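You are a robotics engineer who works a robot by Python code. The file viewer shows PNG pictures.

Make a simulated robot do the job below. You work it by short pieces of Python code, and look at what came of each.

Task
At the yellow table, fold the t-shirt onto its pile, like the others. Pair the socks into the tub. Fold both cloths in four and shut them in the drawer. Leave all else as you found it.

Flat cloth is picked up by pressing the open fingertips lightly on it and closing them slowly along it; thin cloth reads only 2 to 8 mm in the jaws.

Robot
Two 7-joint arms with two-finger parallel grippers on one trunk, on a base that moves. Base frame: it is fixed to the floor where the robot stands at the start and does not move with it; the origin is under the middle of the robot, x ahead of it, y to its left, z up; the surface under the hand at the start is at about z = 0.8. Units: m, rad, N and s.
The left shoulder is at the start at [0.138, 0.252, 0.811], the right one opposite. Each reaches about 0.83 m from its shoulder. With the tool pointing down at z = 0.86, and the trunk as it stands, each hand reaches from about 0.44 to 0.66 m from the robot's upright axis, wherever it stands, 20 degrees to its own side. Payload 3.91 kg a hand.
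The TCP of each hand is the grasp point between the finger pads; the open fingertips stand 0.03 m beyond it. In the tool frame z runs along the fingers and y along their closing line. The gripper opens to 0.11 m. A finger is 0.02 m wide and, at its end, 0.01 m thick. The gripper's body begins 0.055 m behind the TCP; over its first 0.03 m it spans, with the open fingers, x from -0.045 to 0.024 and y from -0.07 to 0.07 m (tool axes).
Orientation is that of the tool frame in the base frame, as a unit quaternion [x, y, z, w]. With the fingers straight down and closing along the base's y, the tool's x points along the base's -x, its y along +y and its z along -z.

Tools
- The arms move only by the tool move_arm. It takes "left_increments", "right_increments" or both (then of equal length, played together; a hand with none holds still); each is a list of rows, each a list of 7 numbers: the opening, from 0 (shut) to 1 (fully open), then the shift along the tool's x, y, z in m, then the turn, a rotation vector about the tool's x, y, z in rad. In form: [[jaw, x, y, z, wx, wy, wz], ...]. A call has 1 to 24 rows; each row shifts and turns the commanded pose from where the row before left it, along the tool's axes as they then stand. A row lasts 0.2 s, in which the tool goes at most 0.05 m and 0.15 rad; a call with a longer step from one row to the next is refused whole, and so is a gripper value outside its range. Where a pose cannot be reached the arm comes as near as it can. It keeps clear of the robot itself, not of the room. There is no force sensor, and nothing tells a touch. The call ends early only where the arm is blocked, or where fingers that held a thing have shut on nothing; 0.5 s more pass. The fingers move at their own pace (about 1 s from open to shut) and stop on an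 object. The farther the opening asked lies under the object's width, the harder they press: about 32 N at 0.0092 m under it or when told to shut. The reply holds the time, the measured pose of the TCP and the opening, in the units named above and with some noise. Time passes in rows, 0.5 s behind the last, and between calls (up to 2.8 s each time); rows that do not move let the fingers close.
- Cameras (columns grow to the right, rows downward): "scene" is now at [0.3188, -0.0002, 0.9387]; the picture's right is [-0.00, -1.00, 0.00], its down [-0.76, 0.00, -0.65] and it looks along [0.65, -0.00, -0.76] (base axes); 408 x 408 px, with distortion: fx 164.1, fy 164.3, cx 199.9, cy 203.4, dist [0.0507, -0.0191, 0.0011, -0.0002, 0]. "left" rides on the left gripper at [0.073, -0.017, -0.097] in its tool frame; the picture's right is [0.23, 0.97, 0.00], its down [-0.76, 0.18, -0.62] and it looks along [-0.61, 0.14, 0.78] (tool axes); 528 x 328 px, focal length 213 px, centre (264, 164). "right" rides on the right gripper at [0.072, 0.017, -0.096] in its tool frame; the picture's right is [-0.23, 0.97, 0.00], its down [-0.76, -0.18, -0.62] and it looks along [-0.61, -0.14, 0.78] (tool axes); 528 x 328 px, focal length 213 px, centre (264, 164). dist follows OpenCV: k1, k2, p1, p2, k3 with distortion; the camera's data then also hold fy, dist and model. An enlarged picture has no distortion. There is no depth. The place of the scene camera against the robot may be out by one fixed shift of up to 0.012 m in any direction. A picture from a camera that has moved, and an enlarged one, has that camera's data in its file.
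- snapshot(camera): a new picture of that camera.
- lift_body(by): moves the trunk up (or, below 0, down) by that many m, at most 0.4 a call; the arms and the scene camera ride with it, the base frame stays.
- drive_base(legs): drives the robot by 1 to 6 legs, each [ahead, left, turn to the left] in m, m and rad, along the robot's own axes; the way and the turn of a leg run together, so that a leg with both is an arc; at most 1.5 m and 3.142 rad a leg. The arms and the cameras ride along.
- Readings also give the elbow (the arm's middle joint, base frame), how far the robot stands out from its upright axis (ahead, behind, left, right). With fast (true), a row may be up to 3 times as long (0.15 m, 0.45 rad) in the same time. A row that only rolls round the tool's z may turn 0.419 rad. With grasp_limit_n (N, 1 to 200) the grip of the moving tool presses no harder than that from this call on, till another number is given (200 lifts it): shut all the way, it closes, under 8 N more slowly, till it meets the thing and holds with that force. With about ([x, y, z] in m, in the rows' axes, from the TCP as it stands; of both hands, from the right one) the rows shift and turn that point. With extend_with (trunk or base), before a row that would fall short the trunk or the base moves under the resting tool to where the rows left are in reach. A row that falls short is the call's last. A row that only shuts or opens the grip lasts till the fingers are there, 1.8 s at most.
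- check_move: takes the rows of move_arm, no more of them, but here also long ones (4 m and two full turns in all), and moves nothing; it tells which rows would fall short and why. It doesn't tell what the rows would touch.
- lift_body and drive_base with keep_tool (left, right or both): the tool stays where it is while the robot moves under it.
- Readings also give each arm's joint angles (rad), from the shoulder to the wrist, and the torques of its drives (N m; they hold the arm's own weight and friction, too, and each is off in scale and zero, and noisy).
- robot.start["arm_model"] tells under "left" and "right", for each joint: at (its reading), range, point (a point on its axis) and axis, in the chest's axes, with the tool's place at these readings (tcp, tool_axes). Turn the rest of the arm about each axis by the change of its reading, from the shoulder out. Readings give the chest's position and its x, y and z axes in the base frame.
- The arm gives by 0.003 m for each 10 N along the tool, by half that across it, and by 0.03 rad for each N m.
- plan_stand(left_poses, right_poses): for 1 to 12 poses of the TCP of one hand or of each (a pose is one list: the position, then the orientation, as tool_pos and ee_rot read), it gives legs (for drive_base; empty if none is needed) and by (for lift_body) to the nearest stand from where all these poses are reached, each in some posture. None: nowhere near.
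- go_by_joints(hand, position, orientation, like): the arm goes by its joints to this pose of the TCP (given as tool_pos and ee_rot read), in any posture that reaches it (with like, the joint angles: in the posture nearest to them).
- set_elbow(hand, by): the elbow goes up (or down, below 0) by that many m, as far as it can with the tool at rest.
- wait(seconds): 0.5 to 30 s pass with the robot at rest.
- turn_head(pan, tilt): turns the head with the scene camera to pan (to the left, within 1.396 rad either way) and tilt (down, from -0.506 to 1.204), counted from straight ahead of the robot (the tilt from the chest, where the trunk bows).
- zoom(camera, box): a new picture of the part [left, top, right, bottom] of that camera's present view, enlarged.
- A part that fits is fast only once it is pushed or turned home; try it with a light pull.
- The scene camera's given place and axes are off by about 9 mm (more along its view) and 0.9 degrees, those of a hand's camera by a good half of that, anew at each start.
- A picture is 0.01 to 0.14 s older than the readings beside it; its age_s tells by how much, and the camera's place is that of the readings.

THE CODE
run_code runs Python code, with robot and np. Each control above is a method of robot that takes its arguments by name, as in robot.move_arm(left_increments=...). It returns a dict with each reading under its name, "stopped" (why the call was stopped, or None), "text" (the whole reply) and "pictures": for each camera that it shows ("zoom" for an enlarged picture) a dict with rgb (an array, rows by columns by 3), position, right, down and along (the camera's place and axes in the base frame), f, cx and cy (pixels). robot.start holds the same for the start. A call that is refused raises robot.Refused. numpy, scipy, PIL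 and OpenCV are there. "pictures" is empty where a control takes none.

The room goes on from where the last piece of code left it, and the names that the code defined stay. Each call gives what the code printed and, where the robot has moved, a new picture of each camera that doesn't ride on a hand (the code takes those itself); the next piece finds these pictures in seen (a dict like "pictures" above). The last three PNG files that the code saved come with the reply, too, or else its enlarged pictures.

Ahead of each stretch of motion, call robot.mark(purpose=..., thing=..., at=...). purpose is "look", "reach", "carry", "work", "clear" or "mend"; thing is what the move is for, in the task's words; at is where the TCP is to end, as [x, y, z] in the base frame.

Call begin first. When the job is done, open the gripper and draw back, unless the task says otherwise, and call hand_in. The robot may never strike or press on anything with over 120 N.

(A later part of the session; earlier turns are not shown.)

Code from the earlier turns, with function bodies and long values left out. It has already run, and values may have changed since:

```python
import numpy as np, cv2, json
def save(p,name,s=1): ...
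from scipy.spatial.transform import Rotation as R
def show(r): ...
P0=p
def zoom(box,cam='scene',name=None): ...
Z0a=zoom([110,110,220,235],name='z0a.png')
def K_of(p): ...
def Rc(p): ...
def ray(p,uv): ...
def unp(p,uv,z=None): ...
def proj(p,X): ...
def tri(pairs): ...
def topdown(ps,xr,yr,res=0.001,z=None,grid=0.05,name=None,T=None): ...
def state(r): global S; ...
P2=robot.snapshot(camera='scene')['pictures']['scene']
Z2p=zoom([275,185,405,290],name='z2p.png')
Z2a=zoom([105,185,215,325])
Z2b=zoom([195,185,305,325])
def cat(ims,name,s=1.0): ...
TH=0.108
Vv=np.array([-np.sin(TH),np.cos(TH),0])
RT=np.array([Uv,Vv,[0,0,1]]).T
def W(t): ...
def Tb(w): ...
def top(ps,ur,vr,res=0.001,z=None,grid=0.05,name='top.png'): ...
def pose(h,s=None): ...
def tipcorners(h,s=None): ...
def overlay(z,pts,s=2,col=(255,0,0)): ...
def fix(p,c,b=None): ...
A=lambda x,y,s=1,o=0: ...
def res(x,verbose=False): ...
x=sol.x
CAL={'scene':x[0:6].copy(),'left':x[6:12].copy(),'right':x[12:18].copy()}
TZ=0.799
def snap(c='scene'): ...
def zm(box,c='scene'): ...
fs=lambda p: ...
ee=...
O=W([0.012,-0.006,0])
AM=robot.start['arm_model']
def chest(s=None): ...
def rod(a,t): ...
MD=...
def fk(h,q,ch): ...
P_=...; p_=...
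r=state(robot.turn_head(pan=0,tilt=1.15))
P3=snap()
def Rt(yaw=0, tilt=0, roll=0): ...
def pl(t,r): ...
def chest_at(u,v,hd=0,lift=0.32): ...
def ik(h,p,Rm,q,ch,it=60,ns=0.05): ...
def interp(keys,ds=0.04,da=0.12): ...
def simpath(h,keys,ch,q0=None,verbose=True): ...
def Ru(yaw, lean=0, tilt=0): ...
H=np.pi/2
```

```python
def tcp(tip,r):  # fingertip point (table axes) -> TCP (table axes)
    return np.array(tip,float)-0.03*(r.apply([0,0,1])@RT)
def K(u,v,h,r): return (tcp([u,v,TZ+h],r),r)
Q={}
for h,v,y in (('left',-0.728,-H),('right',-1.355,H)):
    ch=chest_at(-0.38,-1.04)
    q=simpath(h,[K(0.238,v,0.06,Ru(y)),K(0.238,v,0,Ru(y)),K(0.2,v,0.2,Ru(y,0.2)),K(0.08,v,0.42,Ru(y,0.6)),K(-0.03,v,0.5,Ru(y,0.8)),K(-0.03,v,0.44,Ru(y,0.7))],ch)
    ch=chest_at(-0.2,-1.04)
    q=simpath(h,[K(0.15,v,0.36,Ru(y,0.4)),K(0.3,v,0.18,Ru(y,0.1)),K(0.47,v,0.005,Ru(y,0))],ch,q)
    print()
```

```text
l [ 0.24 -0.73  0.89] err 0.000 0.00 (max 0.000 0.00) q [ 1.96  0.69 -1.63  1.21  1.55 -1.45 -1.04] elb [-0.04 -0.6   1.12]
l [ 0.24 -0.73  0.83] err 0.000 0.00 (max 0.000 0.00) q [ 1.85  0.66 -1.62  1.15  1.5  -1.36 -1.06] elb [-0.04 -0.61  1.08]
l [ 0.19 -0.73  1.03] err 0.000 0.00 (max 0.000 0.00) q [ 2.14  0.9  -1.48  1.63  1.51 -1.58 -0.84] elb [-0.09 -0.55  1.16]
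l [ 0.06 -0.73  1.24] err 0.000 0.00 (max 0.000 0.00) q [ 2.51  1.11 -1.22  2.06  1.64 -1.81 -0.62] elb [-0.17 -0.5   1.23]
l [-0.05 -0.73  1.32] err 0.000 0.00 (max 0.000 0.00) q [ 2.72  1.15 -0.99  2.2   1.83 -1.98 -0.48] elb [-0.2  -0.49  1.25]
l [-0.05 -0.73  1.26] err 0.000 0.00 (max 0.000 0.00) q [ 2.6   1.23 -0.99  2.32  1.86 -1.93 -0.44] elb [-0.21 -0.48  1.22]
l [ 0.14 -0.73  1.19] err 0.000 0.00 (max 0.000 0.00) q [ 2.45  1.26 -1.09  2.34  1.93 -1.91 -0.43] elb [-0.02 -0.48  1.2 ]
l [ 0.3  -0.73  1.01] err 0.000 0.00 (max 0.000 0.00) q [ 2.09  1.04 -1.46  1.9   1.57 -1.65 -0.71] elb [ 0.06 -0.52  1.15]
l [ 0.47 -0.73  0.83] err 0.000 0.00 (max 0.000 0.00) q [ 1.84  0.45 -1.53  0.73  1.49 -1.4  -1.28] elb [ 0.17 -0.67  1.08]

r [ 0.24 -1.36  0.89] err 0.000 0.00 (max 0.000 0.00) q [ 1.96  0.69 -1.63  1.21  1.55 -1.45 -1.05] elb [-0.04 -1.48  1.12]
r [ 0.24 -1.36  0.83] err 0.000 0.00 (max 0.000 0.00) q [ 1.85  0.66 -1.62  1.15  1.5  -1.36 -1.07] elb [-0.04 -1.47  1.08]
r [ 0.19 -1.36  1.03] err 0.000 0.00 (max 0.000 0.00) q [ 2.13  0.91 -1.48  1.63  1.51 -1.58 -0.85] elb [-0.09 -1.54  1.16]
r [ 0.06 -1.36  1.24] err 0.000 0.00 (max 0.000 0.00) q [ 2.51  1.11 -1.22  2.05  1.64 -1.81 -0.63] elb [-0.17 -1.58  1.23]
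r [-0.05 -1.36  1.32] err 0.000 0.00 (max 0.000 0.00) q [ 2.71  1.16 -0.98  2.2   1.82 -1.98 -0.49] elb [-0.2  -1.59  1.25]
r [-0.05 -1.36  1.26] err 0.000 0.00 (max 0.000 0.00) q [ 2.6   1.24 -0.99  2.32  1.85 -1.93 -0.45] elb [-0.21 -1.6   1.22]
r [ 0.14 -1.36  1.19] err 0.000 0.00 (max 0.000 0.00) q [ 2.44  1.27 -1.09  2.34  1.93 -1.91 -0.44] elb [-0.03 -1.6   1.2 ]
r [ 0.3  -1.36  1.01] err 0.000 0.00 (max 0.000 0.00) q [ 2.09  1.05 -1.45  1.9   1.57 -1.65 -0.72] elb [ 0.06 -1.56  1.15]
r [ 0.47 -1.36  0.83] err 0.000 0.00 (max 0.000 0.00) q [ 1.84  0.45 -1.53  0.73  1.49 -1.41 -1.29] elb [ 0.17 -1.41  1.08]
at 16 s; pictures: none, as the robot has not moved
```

```python
from scipy.interpolate import PchipInterpolator
from scipy.spatial.transform import RotationSpline, Slerp
HS=('left','right')
CMD={}; JAW={'left':1.0,'right':1.0}
def sync(hs=HS):
    for h in hs:
        p,r=pose(h); CMD[h]=(Tb(p),r)
def tip(h,cmd=False):
    p,r=(CMD[h] if cmd else (Tb(pose(h)[0]),pose(h)[1]))
    t=p+0.03*(r.apply([0,0,1])@RT); t[2]-=TZ; return t
def base():
    b=S['robot x, y, heading']; t=Tb([b[0],b[1],0]); return np.array([t[0],t[1],b[2]-TH])
def rep():
    for h in HS:
        e=Tb(pose(h)[0])-CMD[h][0]; ea=(pose(h)[1]*CMD[h][1].inv()).as_rotvec()@RT
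        print(h,'tip',tip(h),'err mm',(e*1000).round(1),'rot',ea.round(3),'w',S[h+'_width'],'q',S[h+'_joint angles'],'tq',S[h+'_joint torques'])
    print('t',S['time'],'base',base(),'chest z',S['chest position'][2],'stopped',S['stopped'])
def dense(h,keys,ns):
    # keys: (u,v,h,R,jaw in m or None) of the fingertip point; ns: rows per segment
    t=np.r_[0,np.cumsum(ns)]; P=[tip(h,True)]+[np.array(k[:3],float) for k in keys]
    Rs=R.concatenate([CMD[h][1]]+[k[3] for k in keys]); J=[JAW[h]]
    for k in keys: J.append(J[-1] if len(k)<5 or k[4] is None else min(1,k[4]/0.11))
    tt=np.arange(1,t[-1]+1)
    Pi=PchipInterpolator(t,np.array(P))(tt) if len(keys)>1 else np.array([P[0]+(P[1]-P[0])*a/t[-1] for a in tt])
    Ri=Slerp(t,Rs)(tt); Ji=np.interp(tt,t,J)
    return [(tcp(p+[0,0,TZ],r),r,j) for p,r,j in zip(Pi,Ri,Ji)]
def rows_of(h,D):
    p0,r0=CMD[h]; out=[]
    for p,r,j in D:
        d=r0.inv().apply(RT@(p-p0)); w=(r0.inv()*r).as_rotvec()
        if 0<j<0.125: j=0.0
        out.append([float(j)]+[float(a) if abs(a)>1e-7 else 0.0 for a in np.r_[d,w]]); p0,r0=p,r
    return out
def plan(L=None,Rr=None,v=0.2,w=0.6,ns=None):
    ks={h:k for h,k in (('left',L),('right',Rr)) if k}
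    n=len(next(iter(ks.values())))
    if ns is None: ns=[None]*n
    auto=[]
    for i in range(n):
        m=1
        for h,k in ks.items():
            p0,r0=(tip(h,True),CMD[h][1]) if i==0 else (np.array(k[i-1][:3]),k[i-1][3])
            vi=v[i] if np.ndim(v) else v
            m=max(m,np.linalg.norm(np.array(k[i][:3])-p0)/(0.2*vi),(r0.inv()*k[i][3]).magnitude()/(0.2*w))
        auto.append(ns[i] or int(np.ceil(m-1e-6)))
    for _ in range(40):
        D={h:dense(h,k,auto) for h,k in ks.items()}; rows={h:rows_of(h,D[h]) for h in ks}
        bad=[i for h in ks for i,r in enumerate(rows[h]) if np.linalg.norm(r[1:4])>0.0495 or np.linalg.norm(r[4:])>0.149]
        if not bad: break
        for s in set(np.searchsorted(np.cumsum(auto),np.array(bad)+1)): auto[s]+=1
    return D,rows
def check(L=None,Rr=None,**kw):
    D,rows=plan(L,Rr,**kw); N=len(next(iter(D.values()))); st=int(np.ceil(N/24))
    idx=list(range(N-1,-1,-st))[::-1]
    rr={h+'_increments':rows_of(h,[D[h][i] for i in idx]) for h in D}
    t=robot.check_move(**rr)['text']; print('check',N,'rows:',t); return t
def go(L=None,Rr=None,quiet=False,extra={},**kw):
    D,rows=plan(L,Rr,**kw); N=len(next(iter(D.values()))); nc=int(np.ceil(N/24)); cuts=np.linspace(0,N,nc+1).round().astype(int)
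    for a,b in zip(cuts[:-1],cuts[1:]):
        r=state(robot.move_arm(**{h+'_increments':rows[h][a:b] for h in D},**extra))
        for h in D: CMD[h]=D[h][b-1][:2]; JAW[h]=rows[h][b-1][0]
        err=max(np.linalg.norm(Tb(pose(h)[0])-CMD[h][0]) for h in D)
        if r['stopped'] or err>0.02:
            print('STOP',r['stopped'],err); print(r['text'][:700]); rep(); sync(D.keys()); return False
    if not quiet: rep()
    return True
def mark(p,thing,t): robot.mark(purpose=p,thing=thing,at=[float(a) for a in W([t[0],t[1],t[2]+TZ+0.03])])
def drive(u,v,hd=0,**kw):
    b=base(); d=np.array([u-b[0],v-b[1]]); dth=hd-b[2]
    # the leg is an arc in the robot's own axes
    a=b[2]+dth/2; k=1 if abs(dth)<1e-4 else (dth/2)/np.sin(dth/2)
    leg=[k*(np.cos(a)*d[0]+np.sin(a)*d[1]),k*(-np.sin(a)*d[0]+np.cos(a)*d[1]),dth]
    r=state(robot.drive_base(legs=[[float(x) for x in leg]],**kw)); sync()
    print('base',base(),r['stopped'])
def head(pan,tilt): state(robot.turn_head(pan=pan,tilt=tilt))
sync()
VL,VR=-0.728,-1.355
mark('reach','the t-shirt',(0.238,VL,0.035))
head(0,0.82)
drive(-0.38,-1.04,0)
L=[(0.17,VL-0.01,0.25,Ru(-H*0.6),0.07),(0.238,VL,0.035,Ru(-H),0.05)]; Rr=[(0.17,VR+0.03,0.25,Ru(H*0.6),0.07),(0.238,VR,0.035,Ru(H),0.05)]
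t=check(L,Rr)
```

```text
base [-0.381  -1.0393 -0.003 ] None
check 14 rows: every row is in reach
at 19 s; pictures: scene
```

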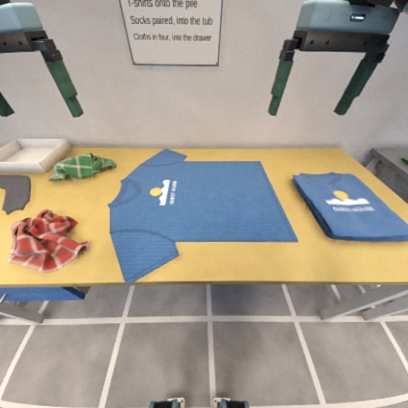

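```python
Pa=snap()
go(L,Rr,v=0.22,w=0.7)
P=snap(); hl=snap('left'); hr=snap('right')
def ground(h): 
    c=tipcorners(h).reshape(-1,3).copy(); c[:,2]=TZ+0.002; return c
cat([overlay(hl,ground('left'),1.8),overlay(hr,ground('right'),1.8)],'c1.png')
za=zm([70,170,170,270]); zb=zm([230,170,330,270])
cat([overlay(za,np.r_[ground('left'),tipcorners('left').reshape(-1,3)]),overlay(zb,np.r_[ground('right'),tipcorners('right').reshape(-1,3)])],'c2.png')
a=top([Pa],(0.05,0.5),(-1.5,-0.6),res=0.001); 
```

```text
left tip [ 0.2368 -0.7283  0.035 ] err mm [-1.2 -0.3 -0. ] rot [-0.001 -0.001 -0.002] w 0.0501 q [1.96, 0.675, -1.71, 1.199, 1.585, -1.374, -1.042] tq [24.83, 0.74, 7.86, -0.77, -0.06, 0.07, 0.13]
right tip [ 0.2368 -1.3546  0.0359] err mm [-1.1  0.3  0.9] rot [0.001 0.001 0.005] w 0.0501 q [1.958, 0.672, -1.705, 1.176, 1.587, -1.381, -1.072] tq [13.39, -1.34, 9.98, -0.89, -0.19, -0.29, 0.31]
t 22.2 base [-0.3809 -1.0393 -0.003 ] chest z 1.1478 stopped None
at 22 s; pictures: scene, c1.png, c2.png, top.png
```

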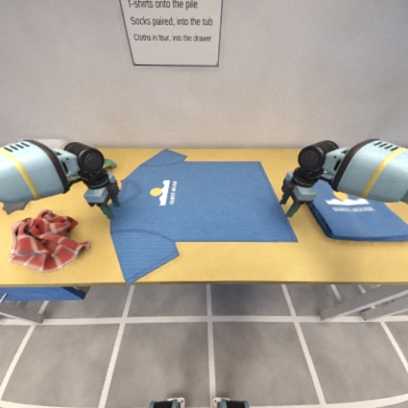

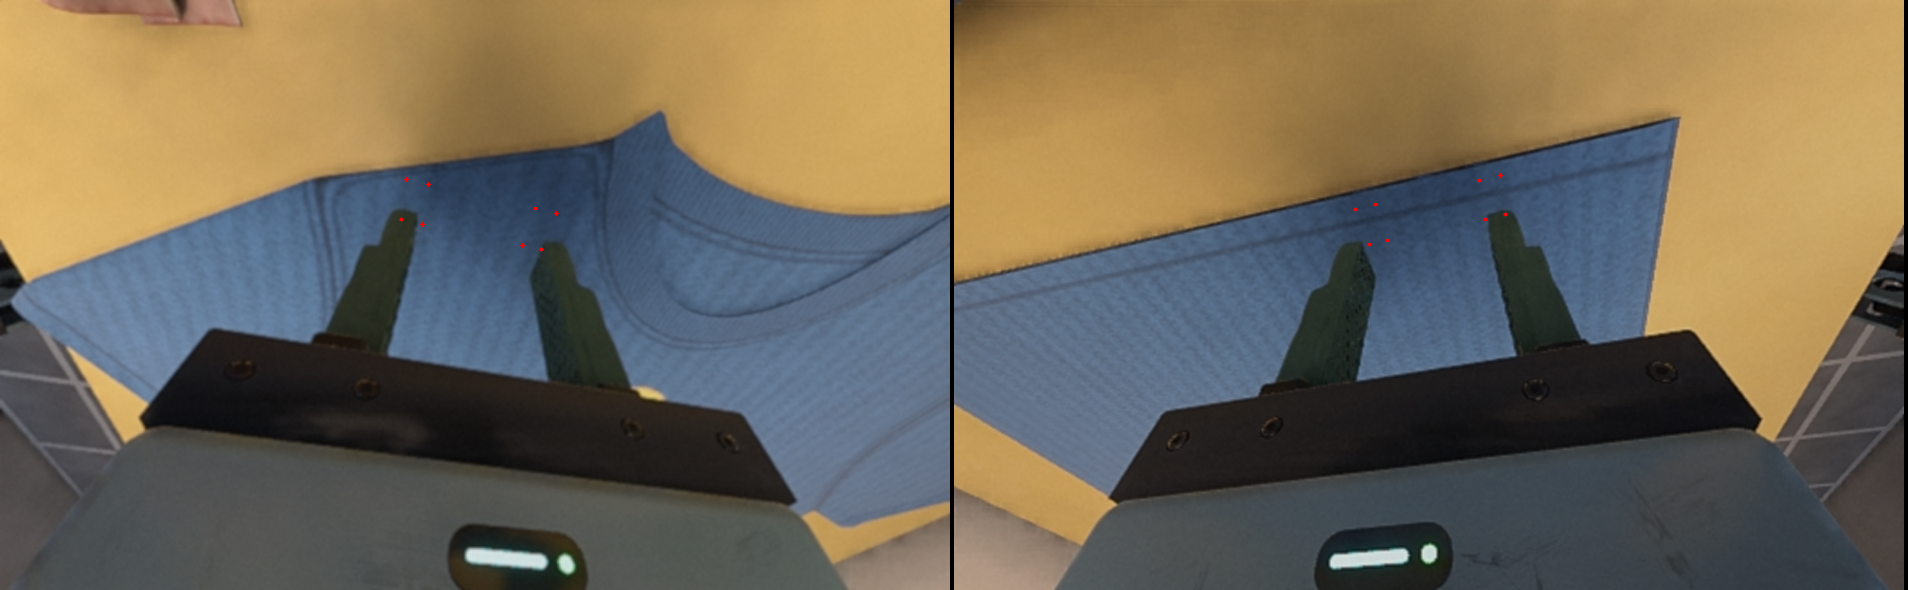

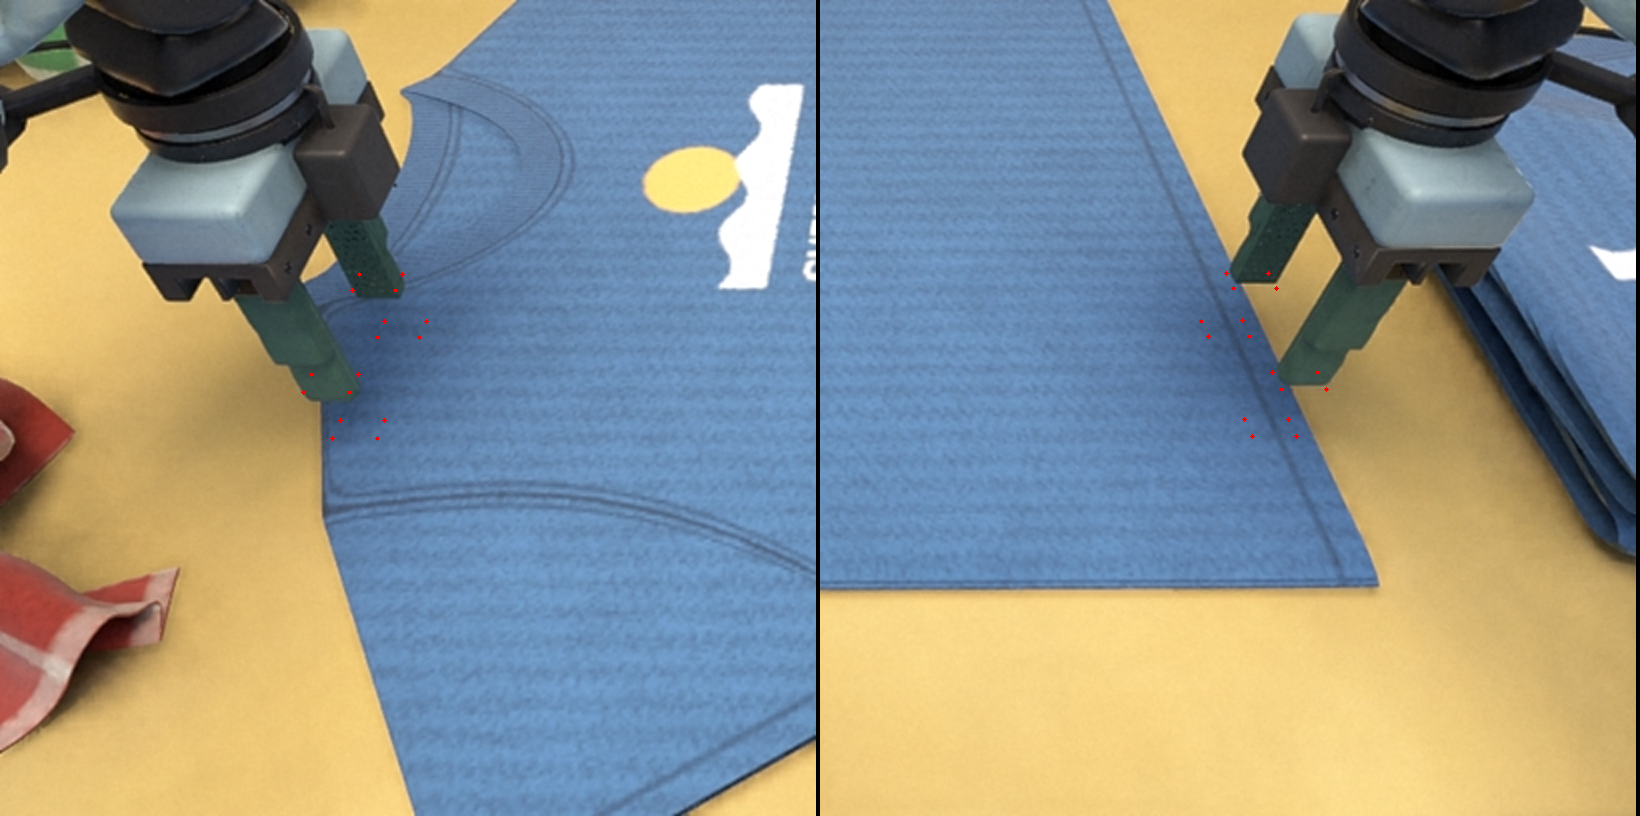

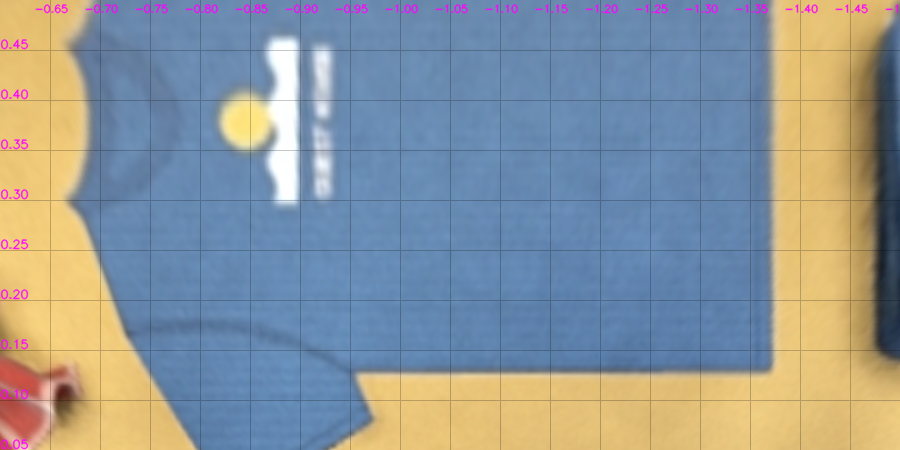

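```python
def force(h,tq0):
    t,M,P_,Ax=fk(h,S[h+'_joint angles'],chest()); J=np.cross(Ax,t-P_).T
    d=np.array(S[h+'_joint torques'])-np.array(tq0)
    return (-np.linalg.lstsq(J.T,d,rcond=None)[0]@RT).round(1)
tq0={h:S[h+'_joint torques'] for h in HS}
mark('reach','the t-shirt',(0.238,VL,0))
go([(0.238,VL-0.002,0.008,Ru(-H)),(0.238,VL-0.002,0.000,Ru(-H))],[(0.238,VR+0.002,0.006,Ru(H)),(0.238,VR+0.002,-0.003,Ru(H))],ns=[2,2])
for h in HS: print(force(h,tq0[h]))
hl=snap('left'); hr=snap('right')
cat([hl,hr],'c1.png',1.8)
za=zm([85,190,145,250]); zb=zm([255,190,315,250])
cat([za,zb],'c2.png',2)
```

```text
left tip [ 0.238  -0.7298  0.0066] err mm [-0.2  0.3  6.6] rot [-0.002 -0.01  -0.   ] w 0.0501 q [1.923, 0.654, -1.74, 1.168, 1.58, -1.309, -1.047] tq [16.68, -0.63, 4.5, -0.87, 0.14, 0.1, 0.04]
right tip [ 0.2378 -1.3531  0.0002] err mm [-0.2 -0.1  3.2] rot [0.    0.    0.002] w 0.0501 q [1.911, 0.642, -1.742, 1.129, 1.587, -1.307, -1.084] tq [11.67, -2.01, 8.83, -1.54, -0.16, -0.24, 0.24]
t 23.3 base [-0.3808 -1.0393 -0.001 ] chest z 1.1477 stopped None
[-2.2  1.7 15.5]
[-2.4 -0.2  4.7]
at 23 s; pictures: scene, c1.png, c2.png
```

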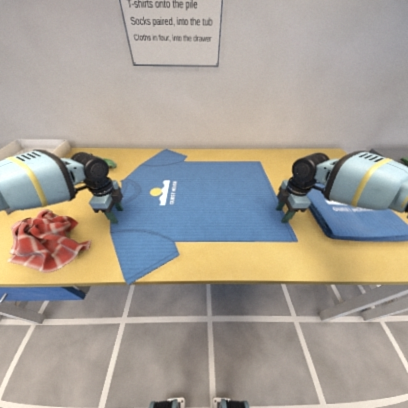

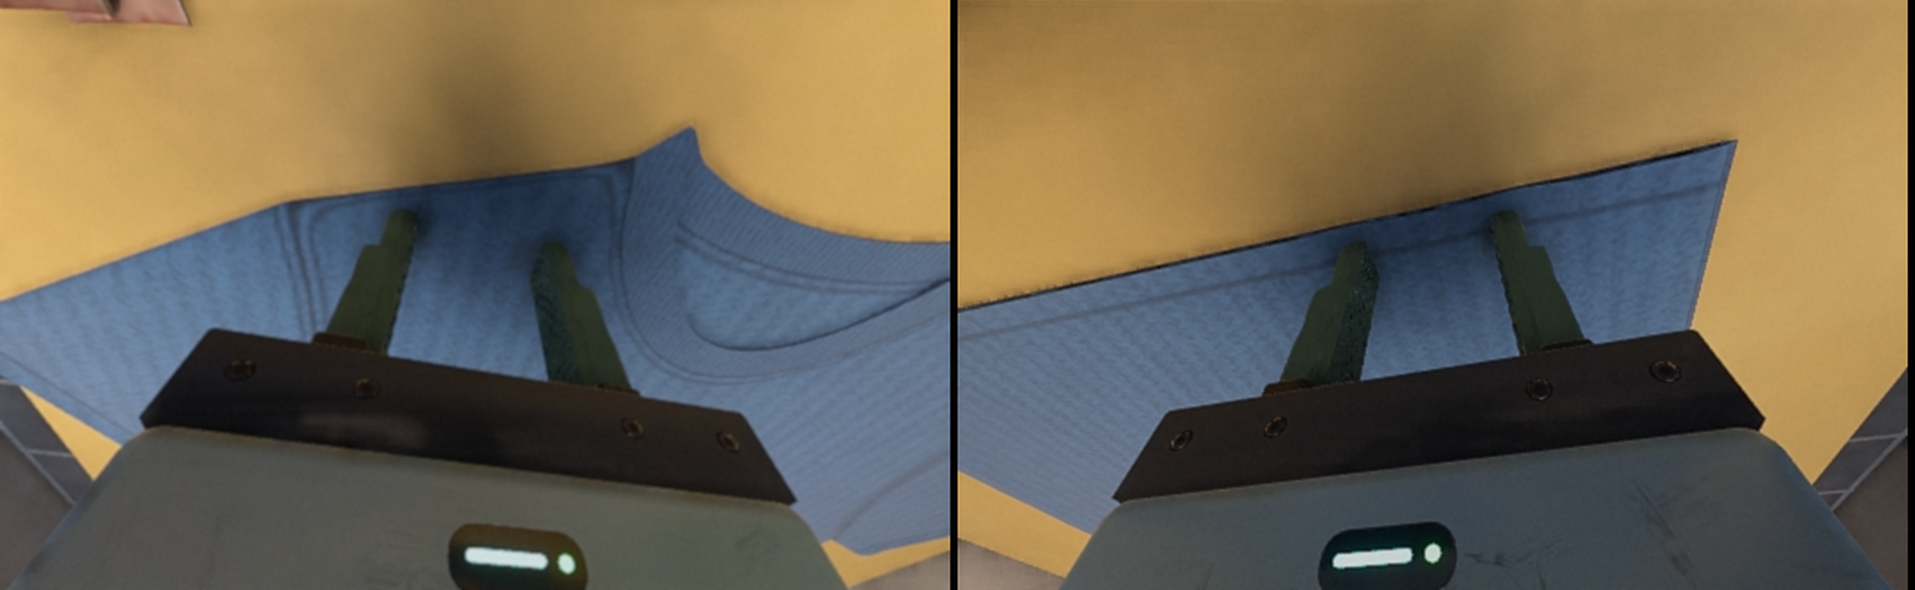

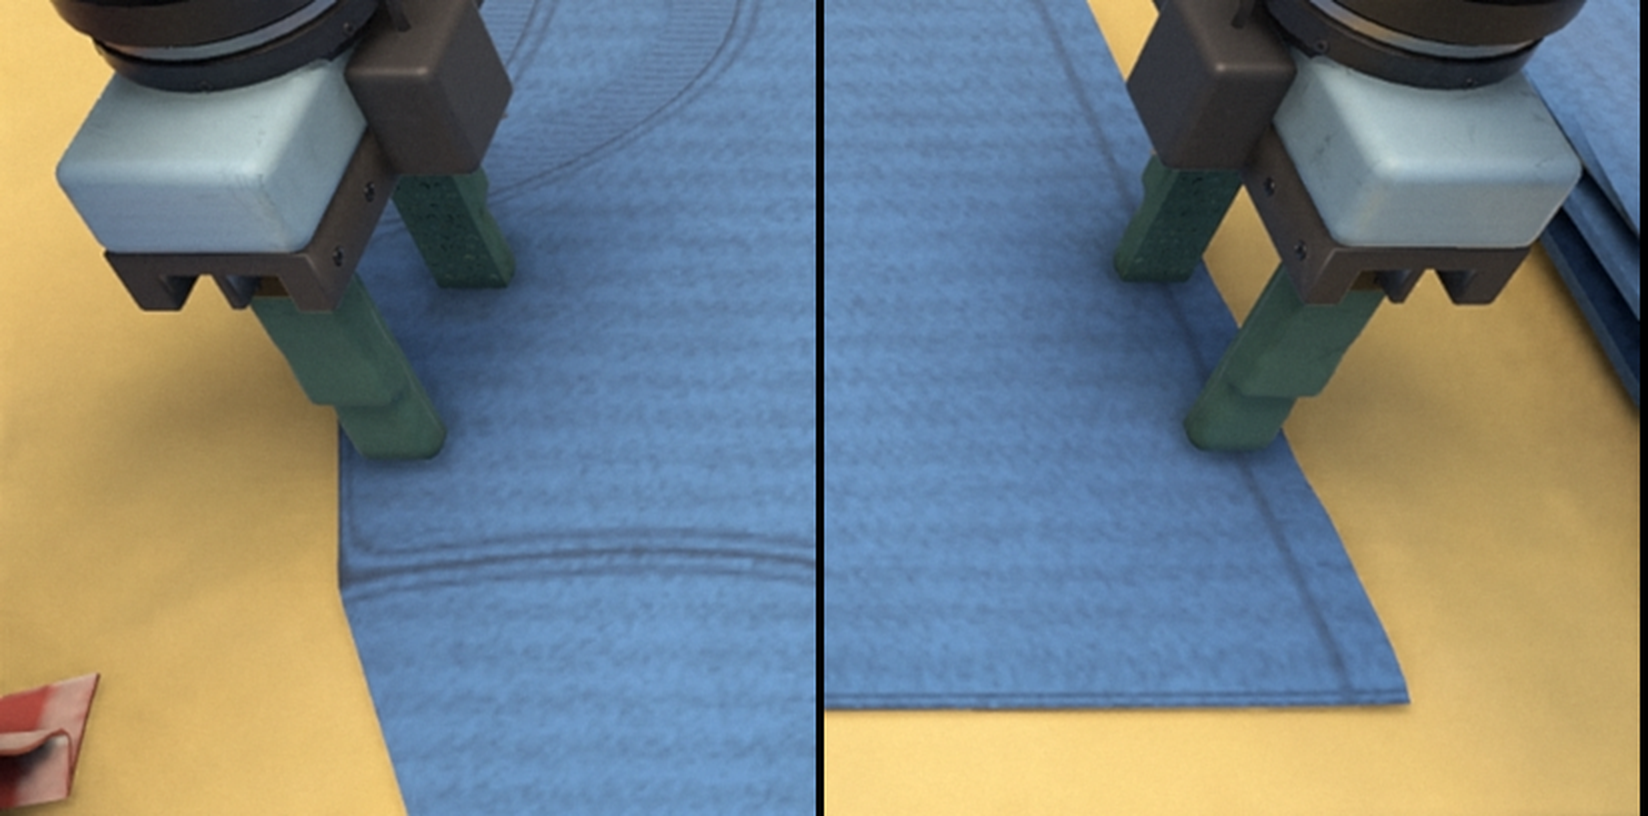

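```python
OFF={'left':0.0062,'right':0.0}
mark('work','pinch the t-shirt at its fold line',(0.238,VL,0))
go([(0.238,VL-0.002,0.0035,Ru(-H))],None,ns=[1])
for h in HS: print(force(h,tq0[h]))
if tip('left')[2]<0.008:
    go([(0.238,VL-0.002,0.0035,Ru(-H),0.015),(0.238,VL-0.002,0.0035,Ru(-H),0)],[(0.238,VR+0.002,-0.003,Ru(H),0.015),(0.238,VR+0.002,-0.003,Ru(H),0)],ns=[6,1])
def look(zs=(),s=1.8):
    global hl,hr,ZS
    hl=snap('left'); hr=snap('right'); cat([hl,hr],'c1.png',s)
    if zs: ZS=[zm(b) for b in zs]; cat(ZS,'c2.png',2 if len(zs)<3 else 1.5)
look([[85,190,145,250],[255,190,315,250]])
```

```text
left tip [ 0.2379 -0.7298  0.0068] err mm [-0.3  0.3  3.3] rot [-0.002 -0.007 -0.   ] w 0.0501 q [1.923, 0.656, -1.74, 1.169, 1.58, -1.311, -1.045] tq [20.65, 0.51, 6.02, -0.62, 0.19, -0.27, 0.08]
right tip [ 0.2379 -1.3532  0.0001] err mm [-0.  -0.2  3.1] rot [0.    0.003 0.002] w 0.0501 q [1.913, 0.642, -1.742, 1.129, 1.587, -1.309, -1.084] tq [12.07, -1.08, 8.71, -0.7, -0.22, -0.13, 0.33]
t 23.6 base [-0.3807 -1.0393 -0.003 ] chest z 1.1475 stopped None
[1.1 0.4 6.7]
[0.4 0.4 2.5]
left tip [ 0.2382 -0.7304  0.0072] err mm [-0.  -0.3  3.7] rot [-0.003 -0.008 -0.002] w 0.0069 q [1.922, 0.656, -1.735, 1.171, 1.578, -1.312, -1.047] tq [20.97, 1.16, 5.57, -1.32, -0.08, -0.27, 0.06]
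right tip [ 0.2381 -1.3523  0.0002] err mm [-0.1  0.7  3.2] rot [-0.002 -0.004  0.005] w 0.0036 q [1.913, 0.646, -1.74, 1.14, 1.578, -1.306, -1.077] tq [11.04, -0.83, 8.16, -1.57, -0.29, -0.46, 0.24]
t 31.2 base [-0.3807 -1.0393 -0.003 ] chest z 1.1475 stopped None
at 31 s; pictures: scene, c1.png, c2.png
```

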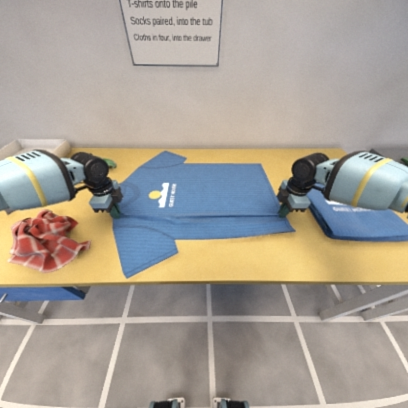

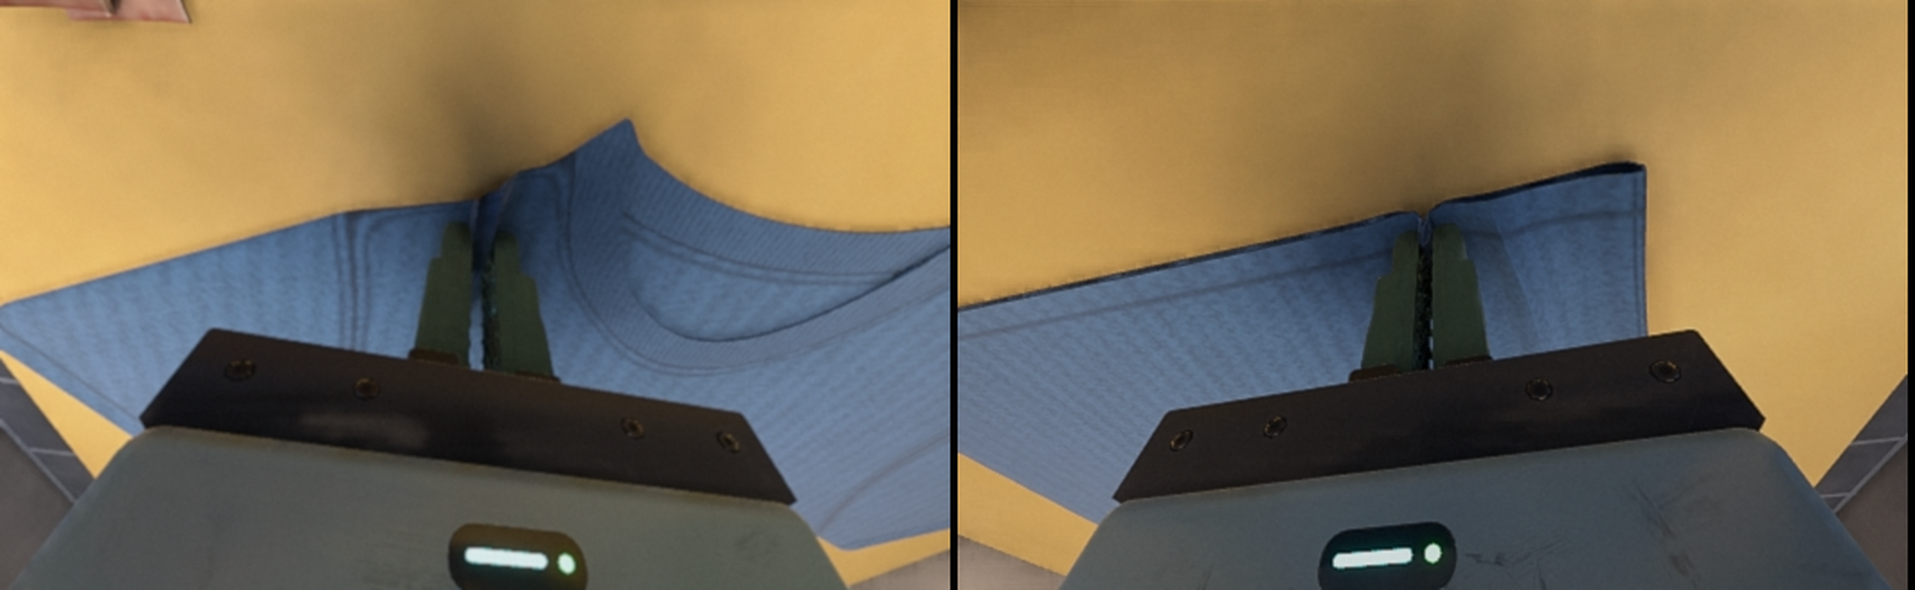

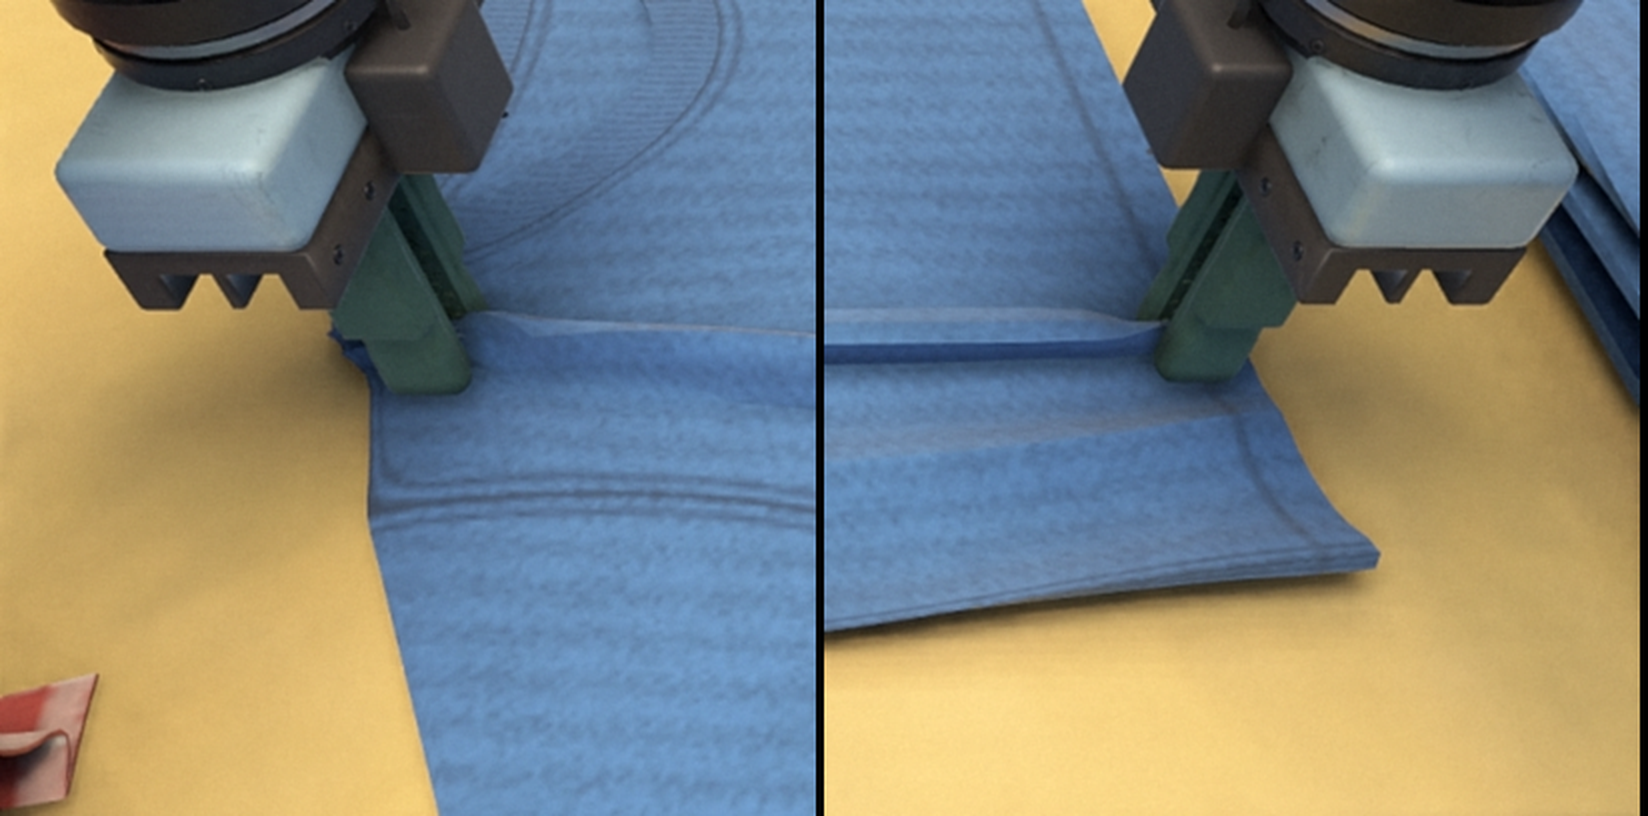

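```python
def both(keys,vl,vr,yl=-H,yr=H):
    L=[(k[0],vl+k[1],k[2]+OFF['left'],Ru(yl,k[3]))+tuple(k[4:]) for k in keys]; Rr=[(k[0],vr+k[1],k[2]+OFF['right'],Ru(yr,k[3]))+tuple(k[4:]) for k in keys]
    return L,Rr
VL,VR=-0.729,-1.354
L,Rr=both([(0.245,-0.015,0.10,0.1),(0.21,-0.035,0.28,0.35),(0.10,-0.035,0.46,0.7),(-0.02,-0.035,0.52,0.9)],VL,VR)
t=check(L,Rr,v=0.17)
if 'every row' in t:
    mark('work','fold the t-shirt: lift it by the fold line',L[-1])
    go(L,Rr,v=0.17)
    look(); save(snap(),'scene.png',2.5)
```

```text
check 21 rows: every row is in reach
left tip [-0.0214 -0.7644  0.5261] err mm [-1.3 -0.3 -0. ] rot [-0.     0.004 -0.003] w 0.0045 q [2.838, 1.045, -1.094, 2.192, 1.77, -1.92, -0.4] tq [7.56, -4.67, 3.38, -6.17, -0.62, 0.14, -0.03]
right tip [-0.0214 -1.3881  0.5193] err mm [-1.3  0.7 -0.5] rot [0.004 0.005 0.005] w 0.0036 q [2.73, 1.257, -0.998, 2.161, 1.742, -1.915, -0.658] tq [3.26, -11.48, 4.5, -6.82, -1.04, -0.04, 0.21]
t 35.9 base [-0.3808 -1.0393 -0.003 ] chest z 1.148 stopped None
at 37 s; pictures: scene, c1.png, scene.png
```

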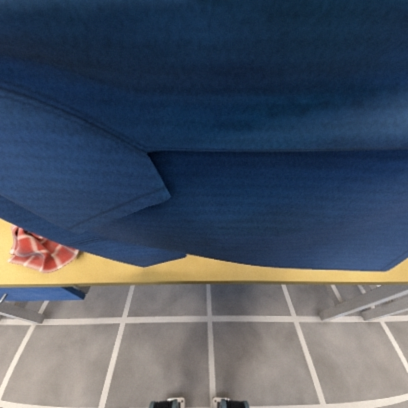

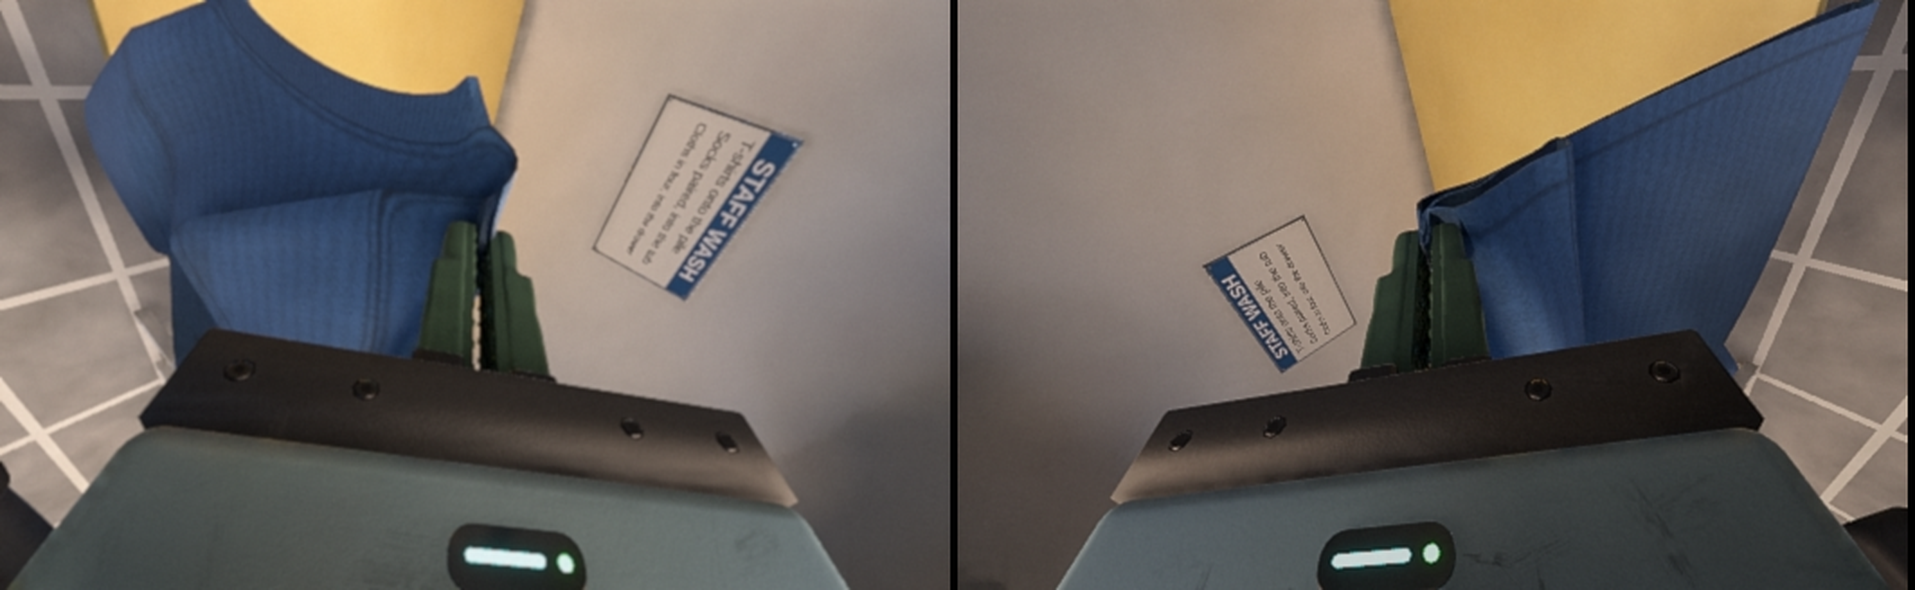

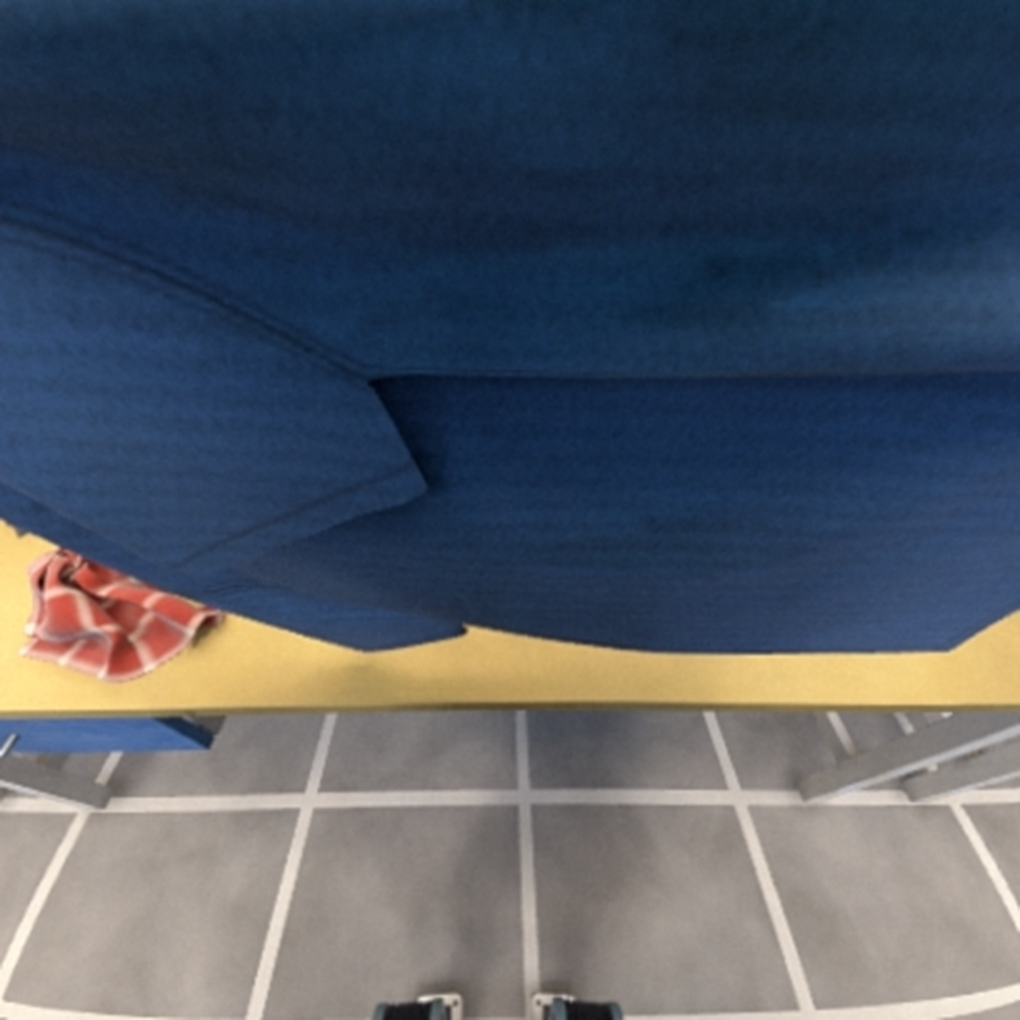

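```python
P=snap()
za=zm([60,200,220,300]); zl=zm([30,20,170,220],'left'); cat([za,zl],'c1.png',2)
for a,b in [((365,651),(160,252)),((365,651),(85,105)),((467,629),(168,262)),((950,650),None)]:
    if b: X,e=tri([(P,np.array(a)/2.5),(hl,np.array(b)/1.8)]); print(Tb(X)-[0,0,TZ],e)
X,e=tri([(P,np.array((950,650))/2.5),(hr,np.array((1876-958,3))/1.8)]); print(Tb(X)-[0,0,TZ],e)
```

```text
[-0.0401 -0.9403  0.2082] [array([-1.4,  4.3]), array([5.4, 0.3])]
[ 0.0037 -0.8769  0.0445] [array([-7.5, 14.5]), array([27.4,  9.2])]
[-0.0093 -1.0028  0.1502] [array([-3.3, 10. ]), array([12.9,  2. ])]
[-0.045  -1.3908  0.18  ] [array([10.9, 14.3]), array([-31.6,   9.7])]
at 40 s; pictures: c1.png
```

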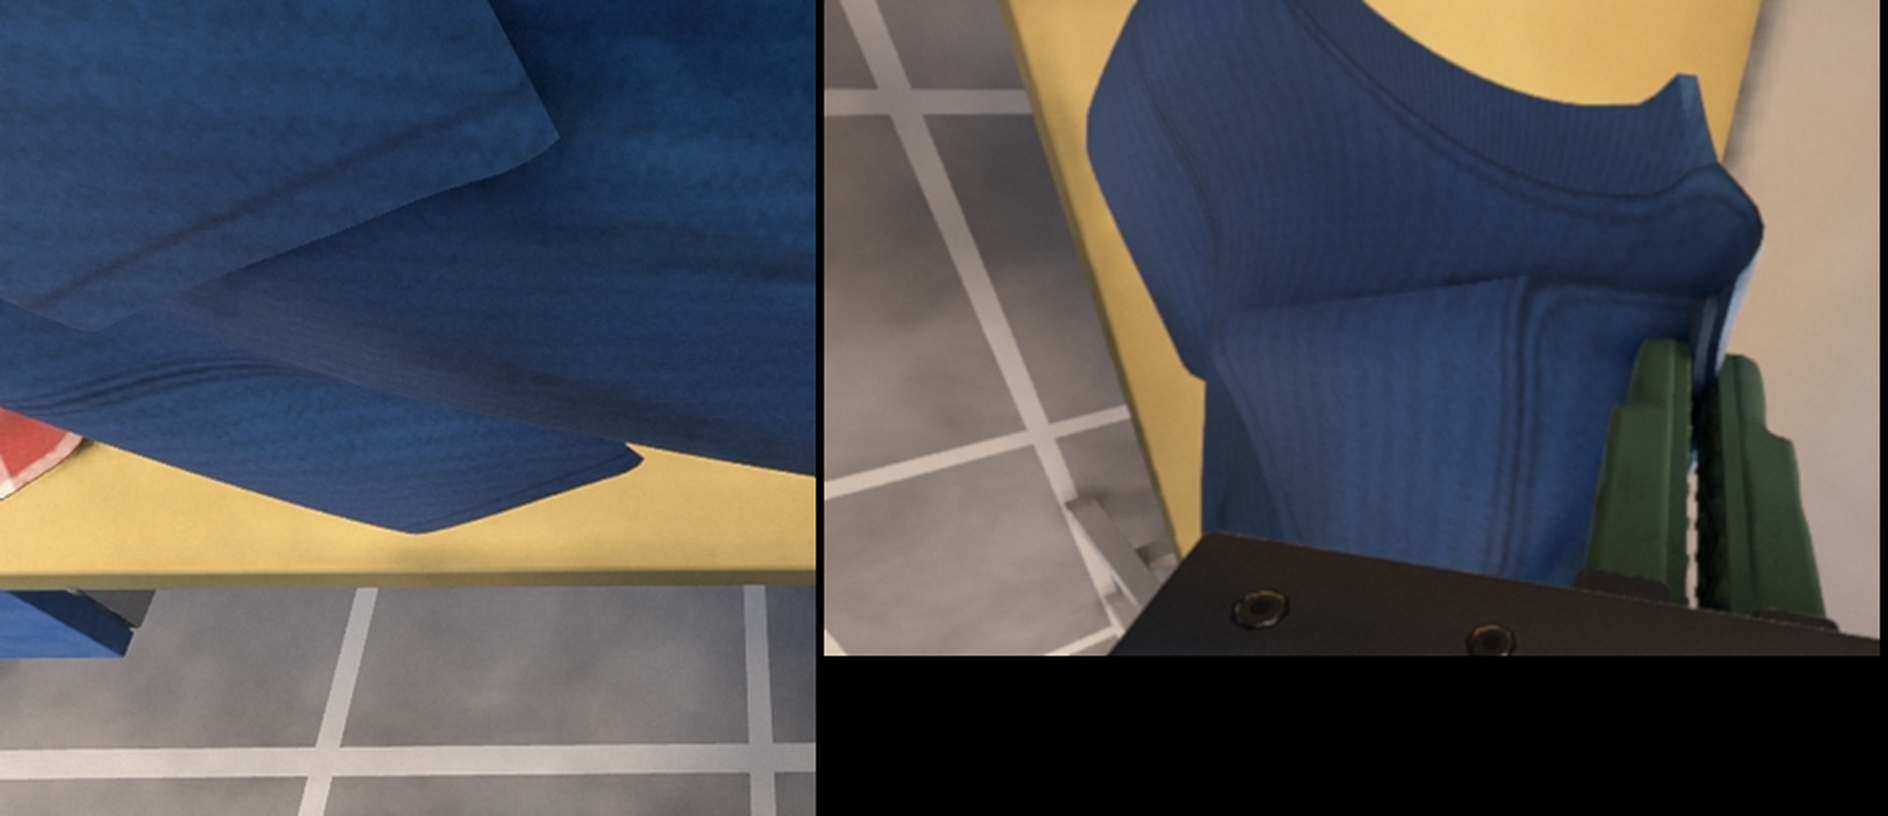

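```python
L,Rr=both([(-0.075,-0.045,0.47,0.68),(-0.085,-0.05,0.38,0.5),(-0.07,-0.05,0.32,0.4)],VL,VR)
t=check(L,Rr,v=0.13)
if 'every row' in t:
    mark('work','fold the t-shirt: lay it face down',(0.11,VL-0.05,0.32))
    go(L,Rr,v=0.13)
    look(); save(snap(),'scene.png',2.5)
```

```text
check 10 rows: left hand would fall short: row 9, 10 (row 9: joint 4 at its end (1 is at the shoulder); short by 0.011 m and 0.017 rad; the last pose is in reach with the trunk moved by -0.05 m; with extend_with the robot looks for a place from which the rows are in reach)
at 40 s; pictures: scene
```

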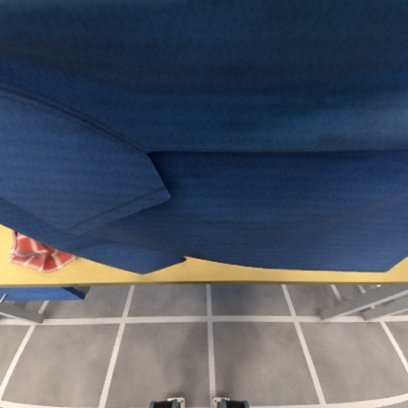

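```python
L,Rr=both([(-0.07,-0.045,0.47,0.62),(-0.075,-0.05,0.38,0.36),(-0.06,-0.05,0.32,0.2)],VL,VR)
t=check(L,Rr,v=0.13)
if 'every row' in t:
    mark('work','fold the t-shirt: lay it face down',(0.11,VL-0.05,0.32))
    go(L,Rr,v=0.13)
    look(); save(snap(),'scene.png',2.5)
```

```text
check 10 rows: every row is in reach
left tip [-0.0614 -0.7795  0.3251] err mm [-1.4 -0.4 -1.1] rot [-0.004  0.    -0.002] w 0.0042 q [2.534, 1.122, -1.276, 2.391, 2.089, -1.841, -0.208] tq [10.02, -3.0, 5.41, -5.01, -0.15, -0.14, 0.01]
right tip [-0.0611 -1.4033  0.3197] err mm [-1.3  0.7 -0.3] rot [-0.003 -0.004 -0.   ] w 0.0036 q [2.532, 1.456, -1.311, 2.325, 1.993, -1.939, -0.621] tq [4.11, -8.77, 7.85, -5.08, -0.47, -0.45, 0.22]
t 42.0 base [-0.3807 -1.0393 -0.003 ] chest z 1.1476 stopped None
at 43 s; pictures: scene, c1.png, scene.png
```

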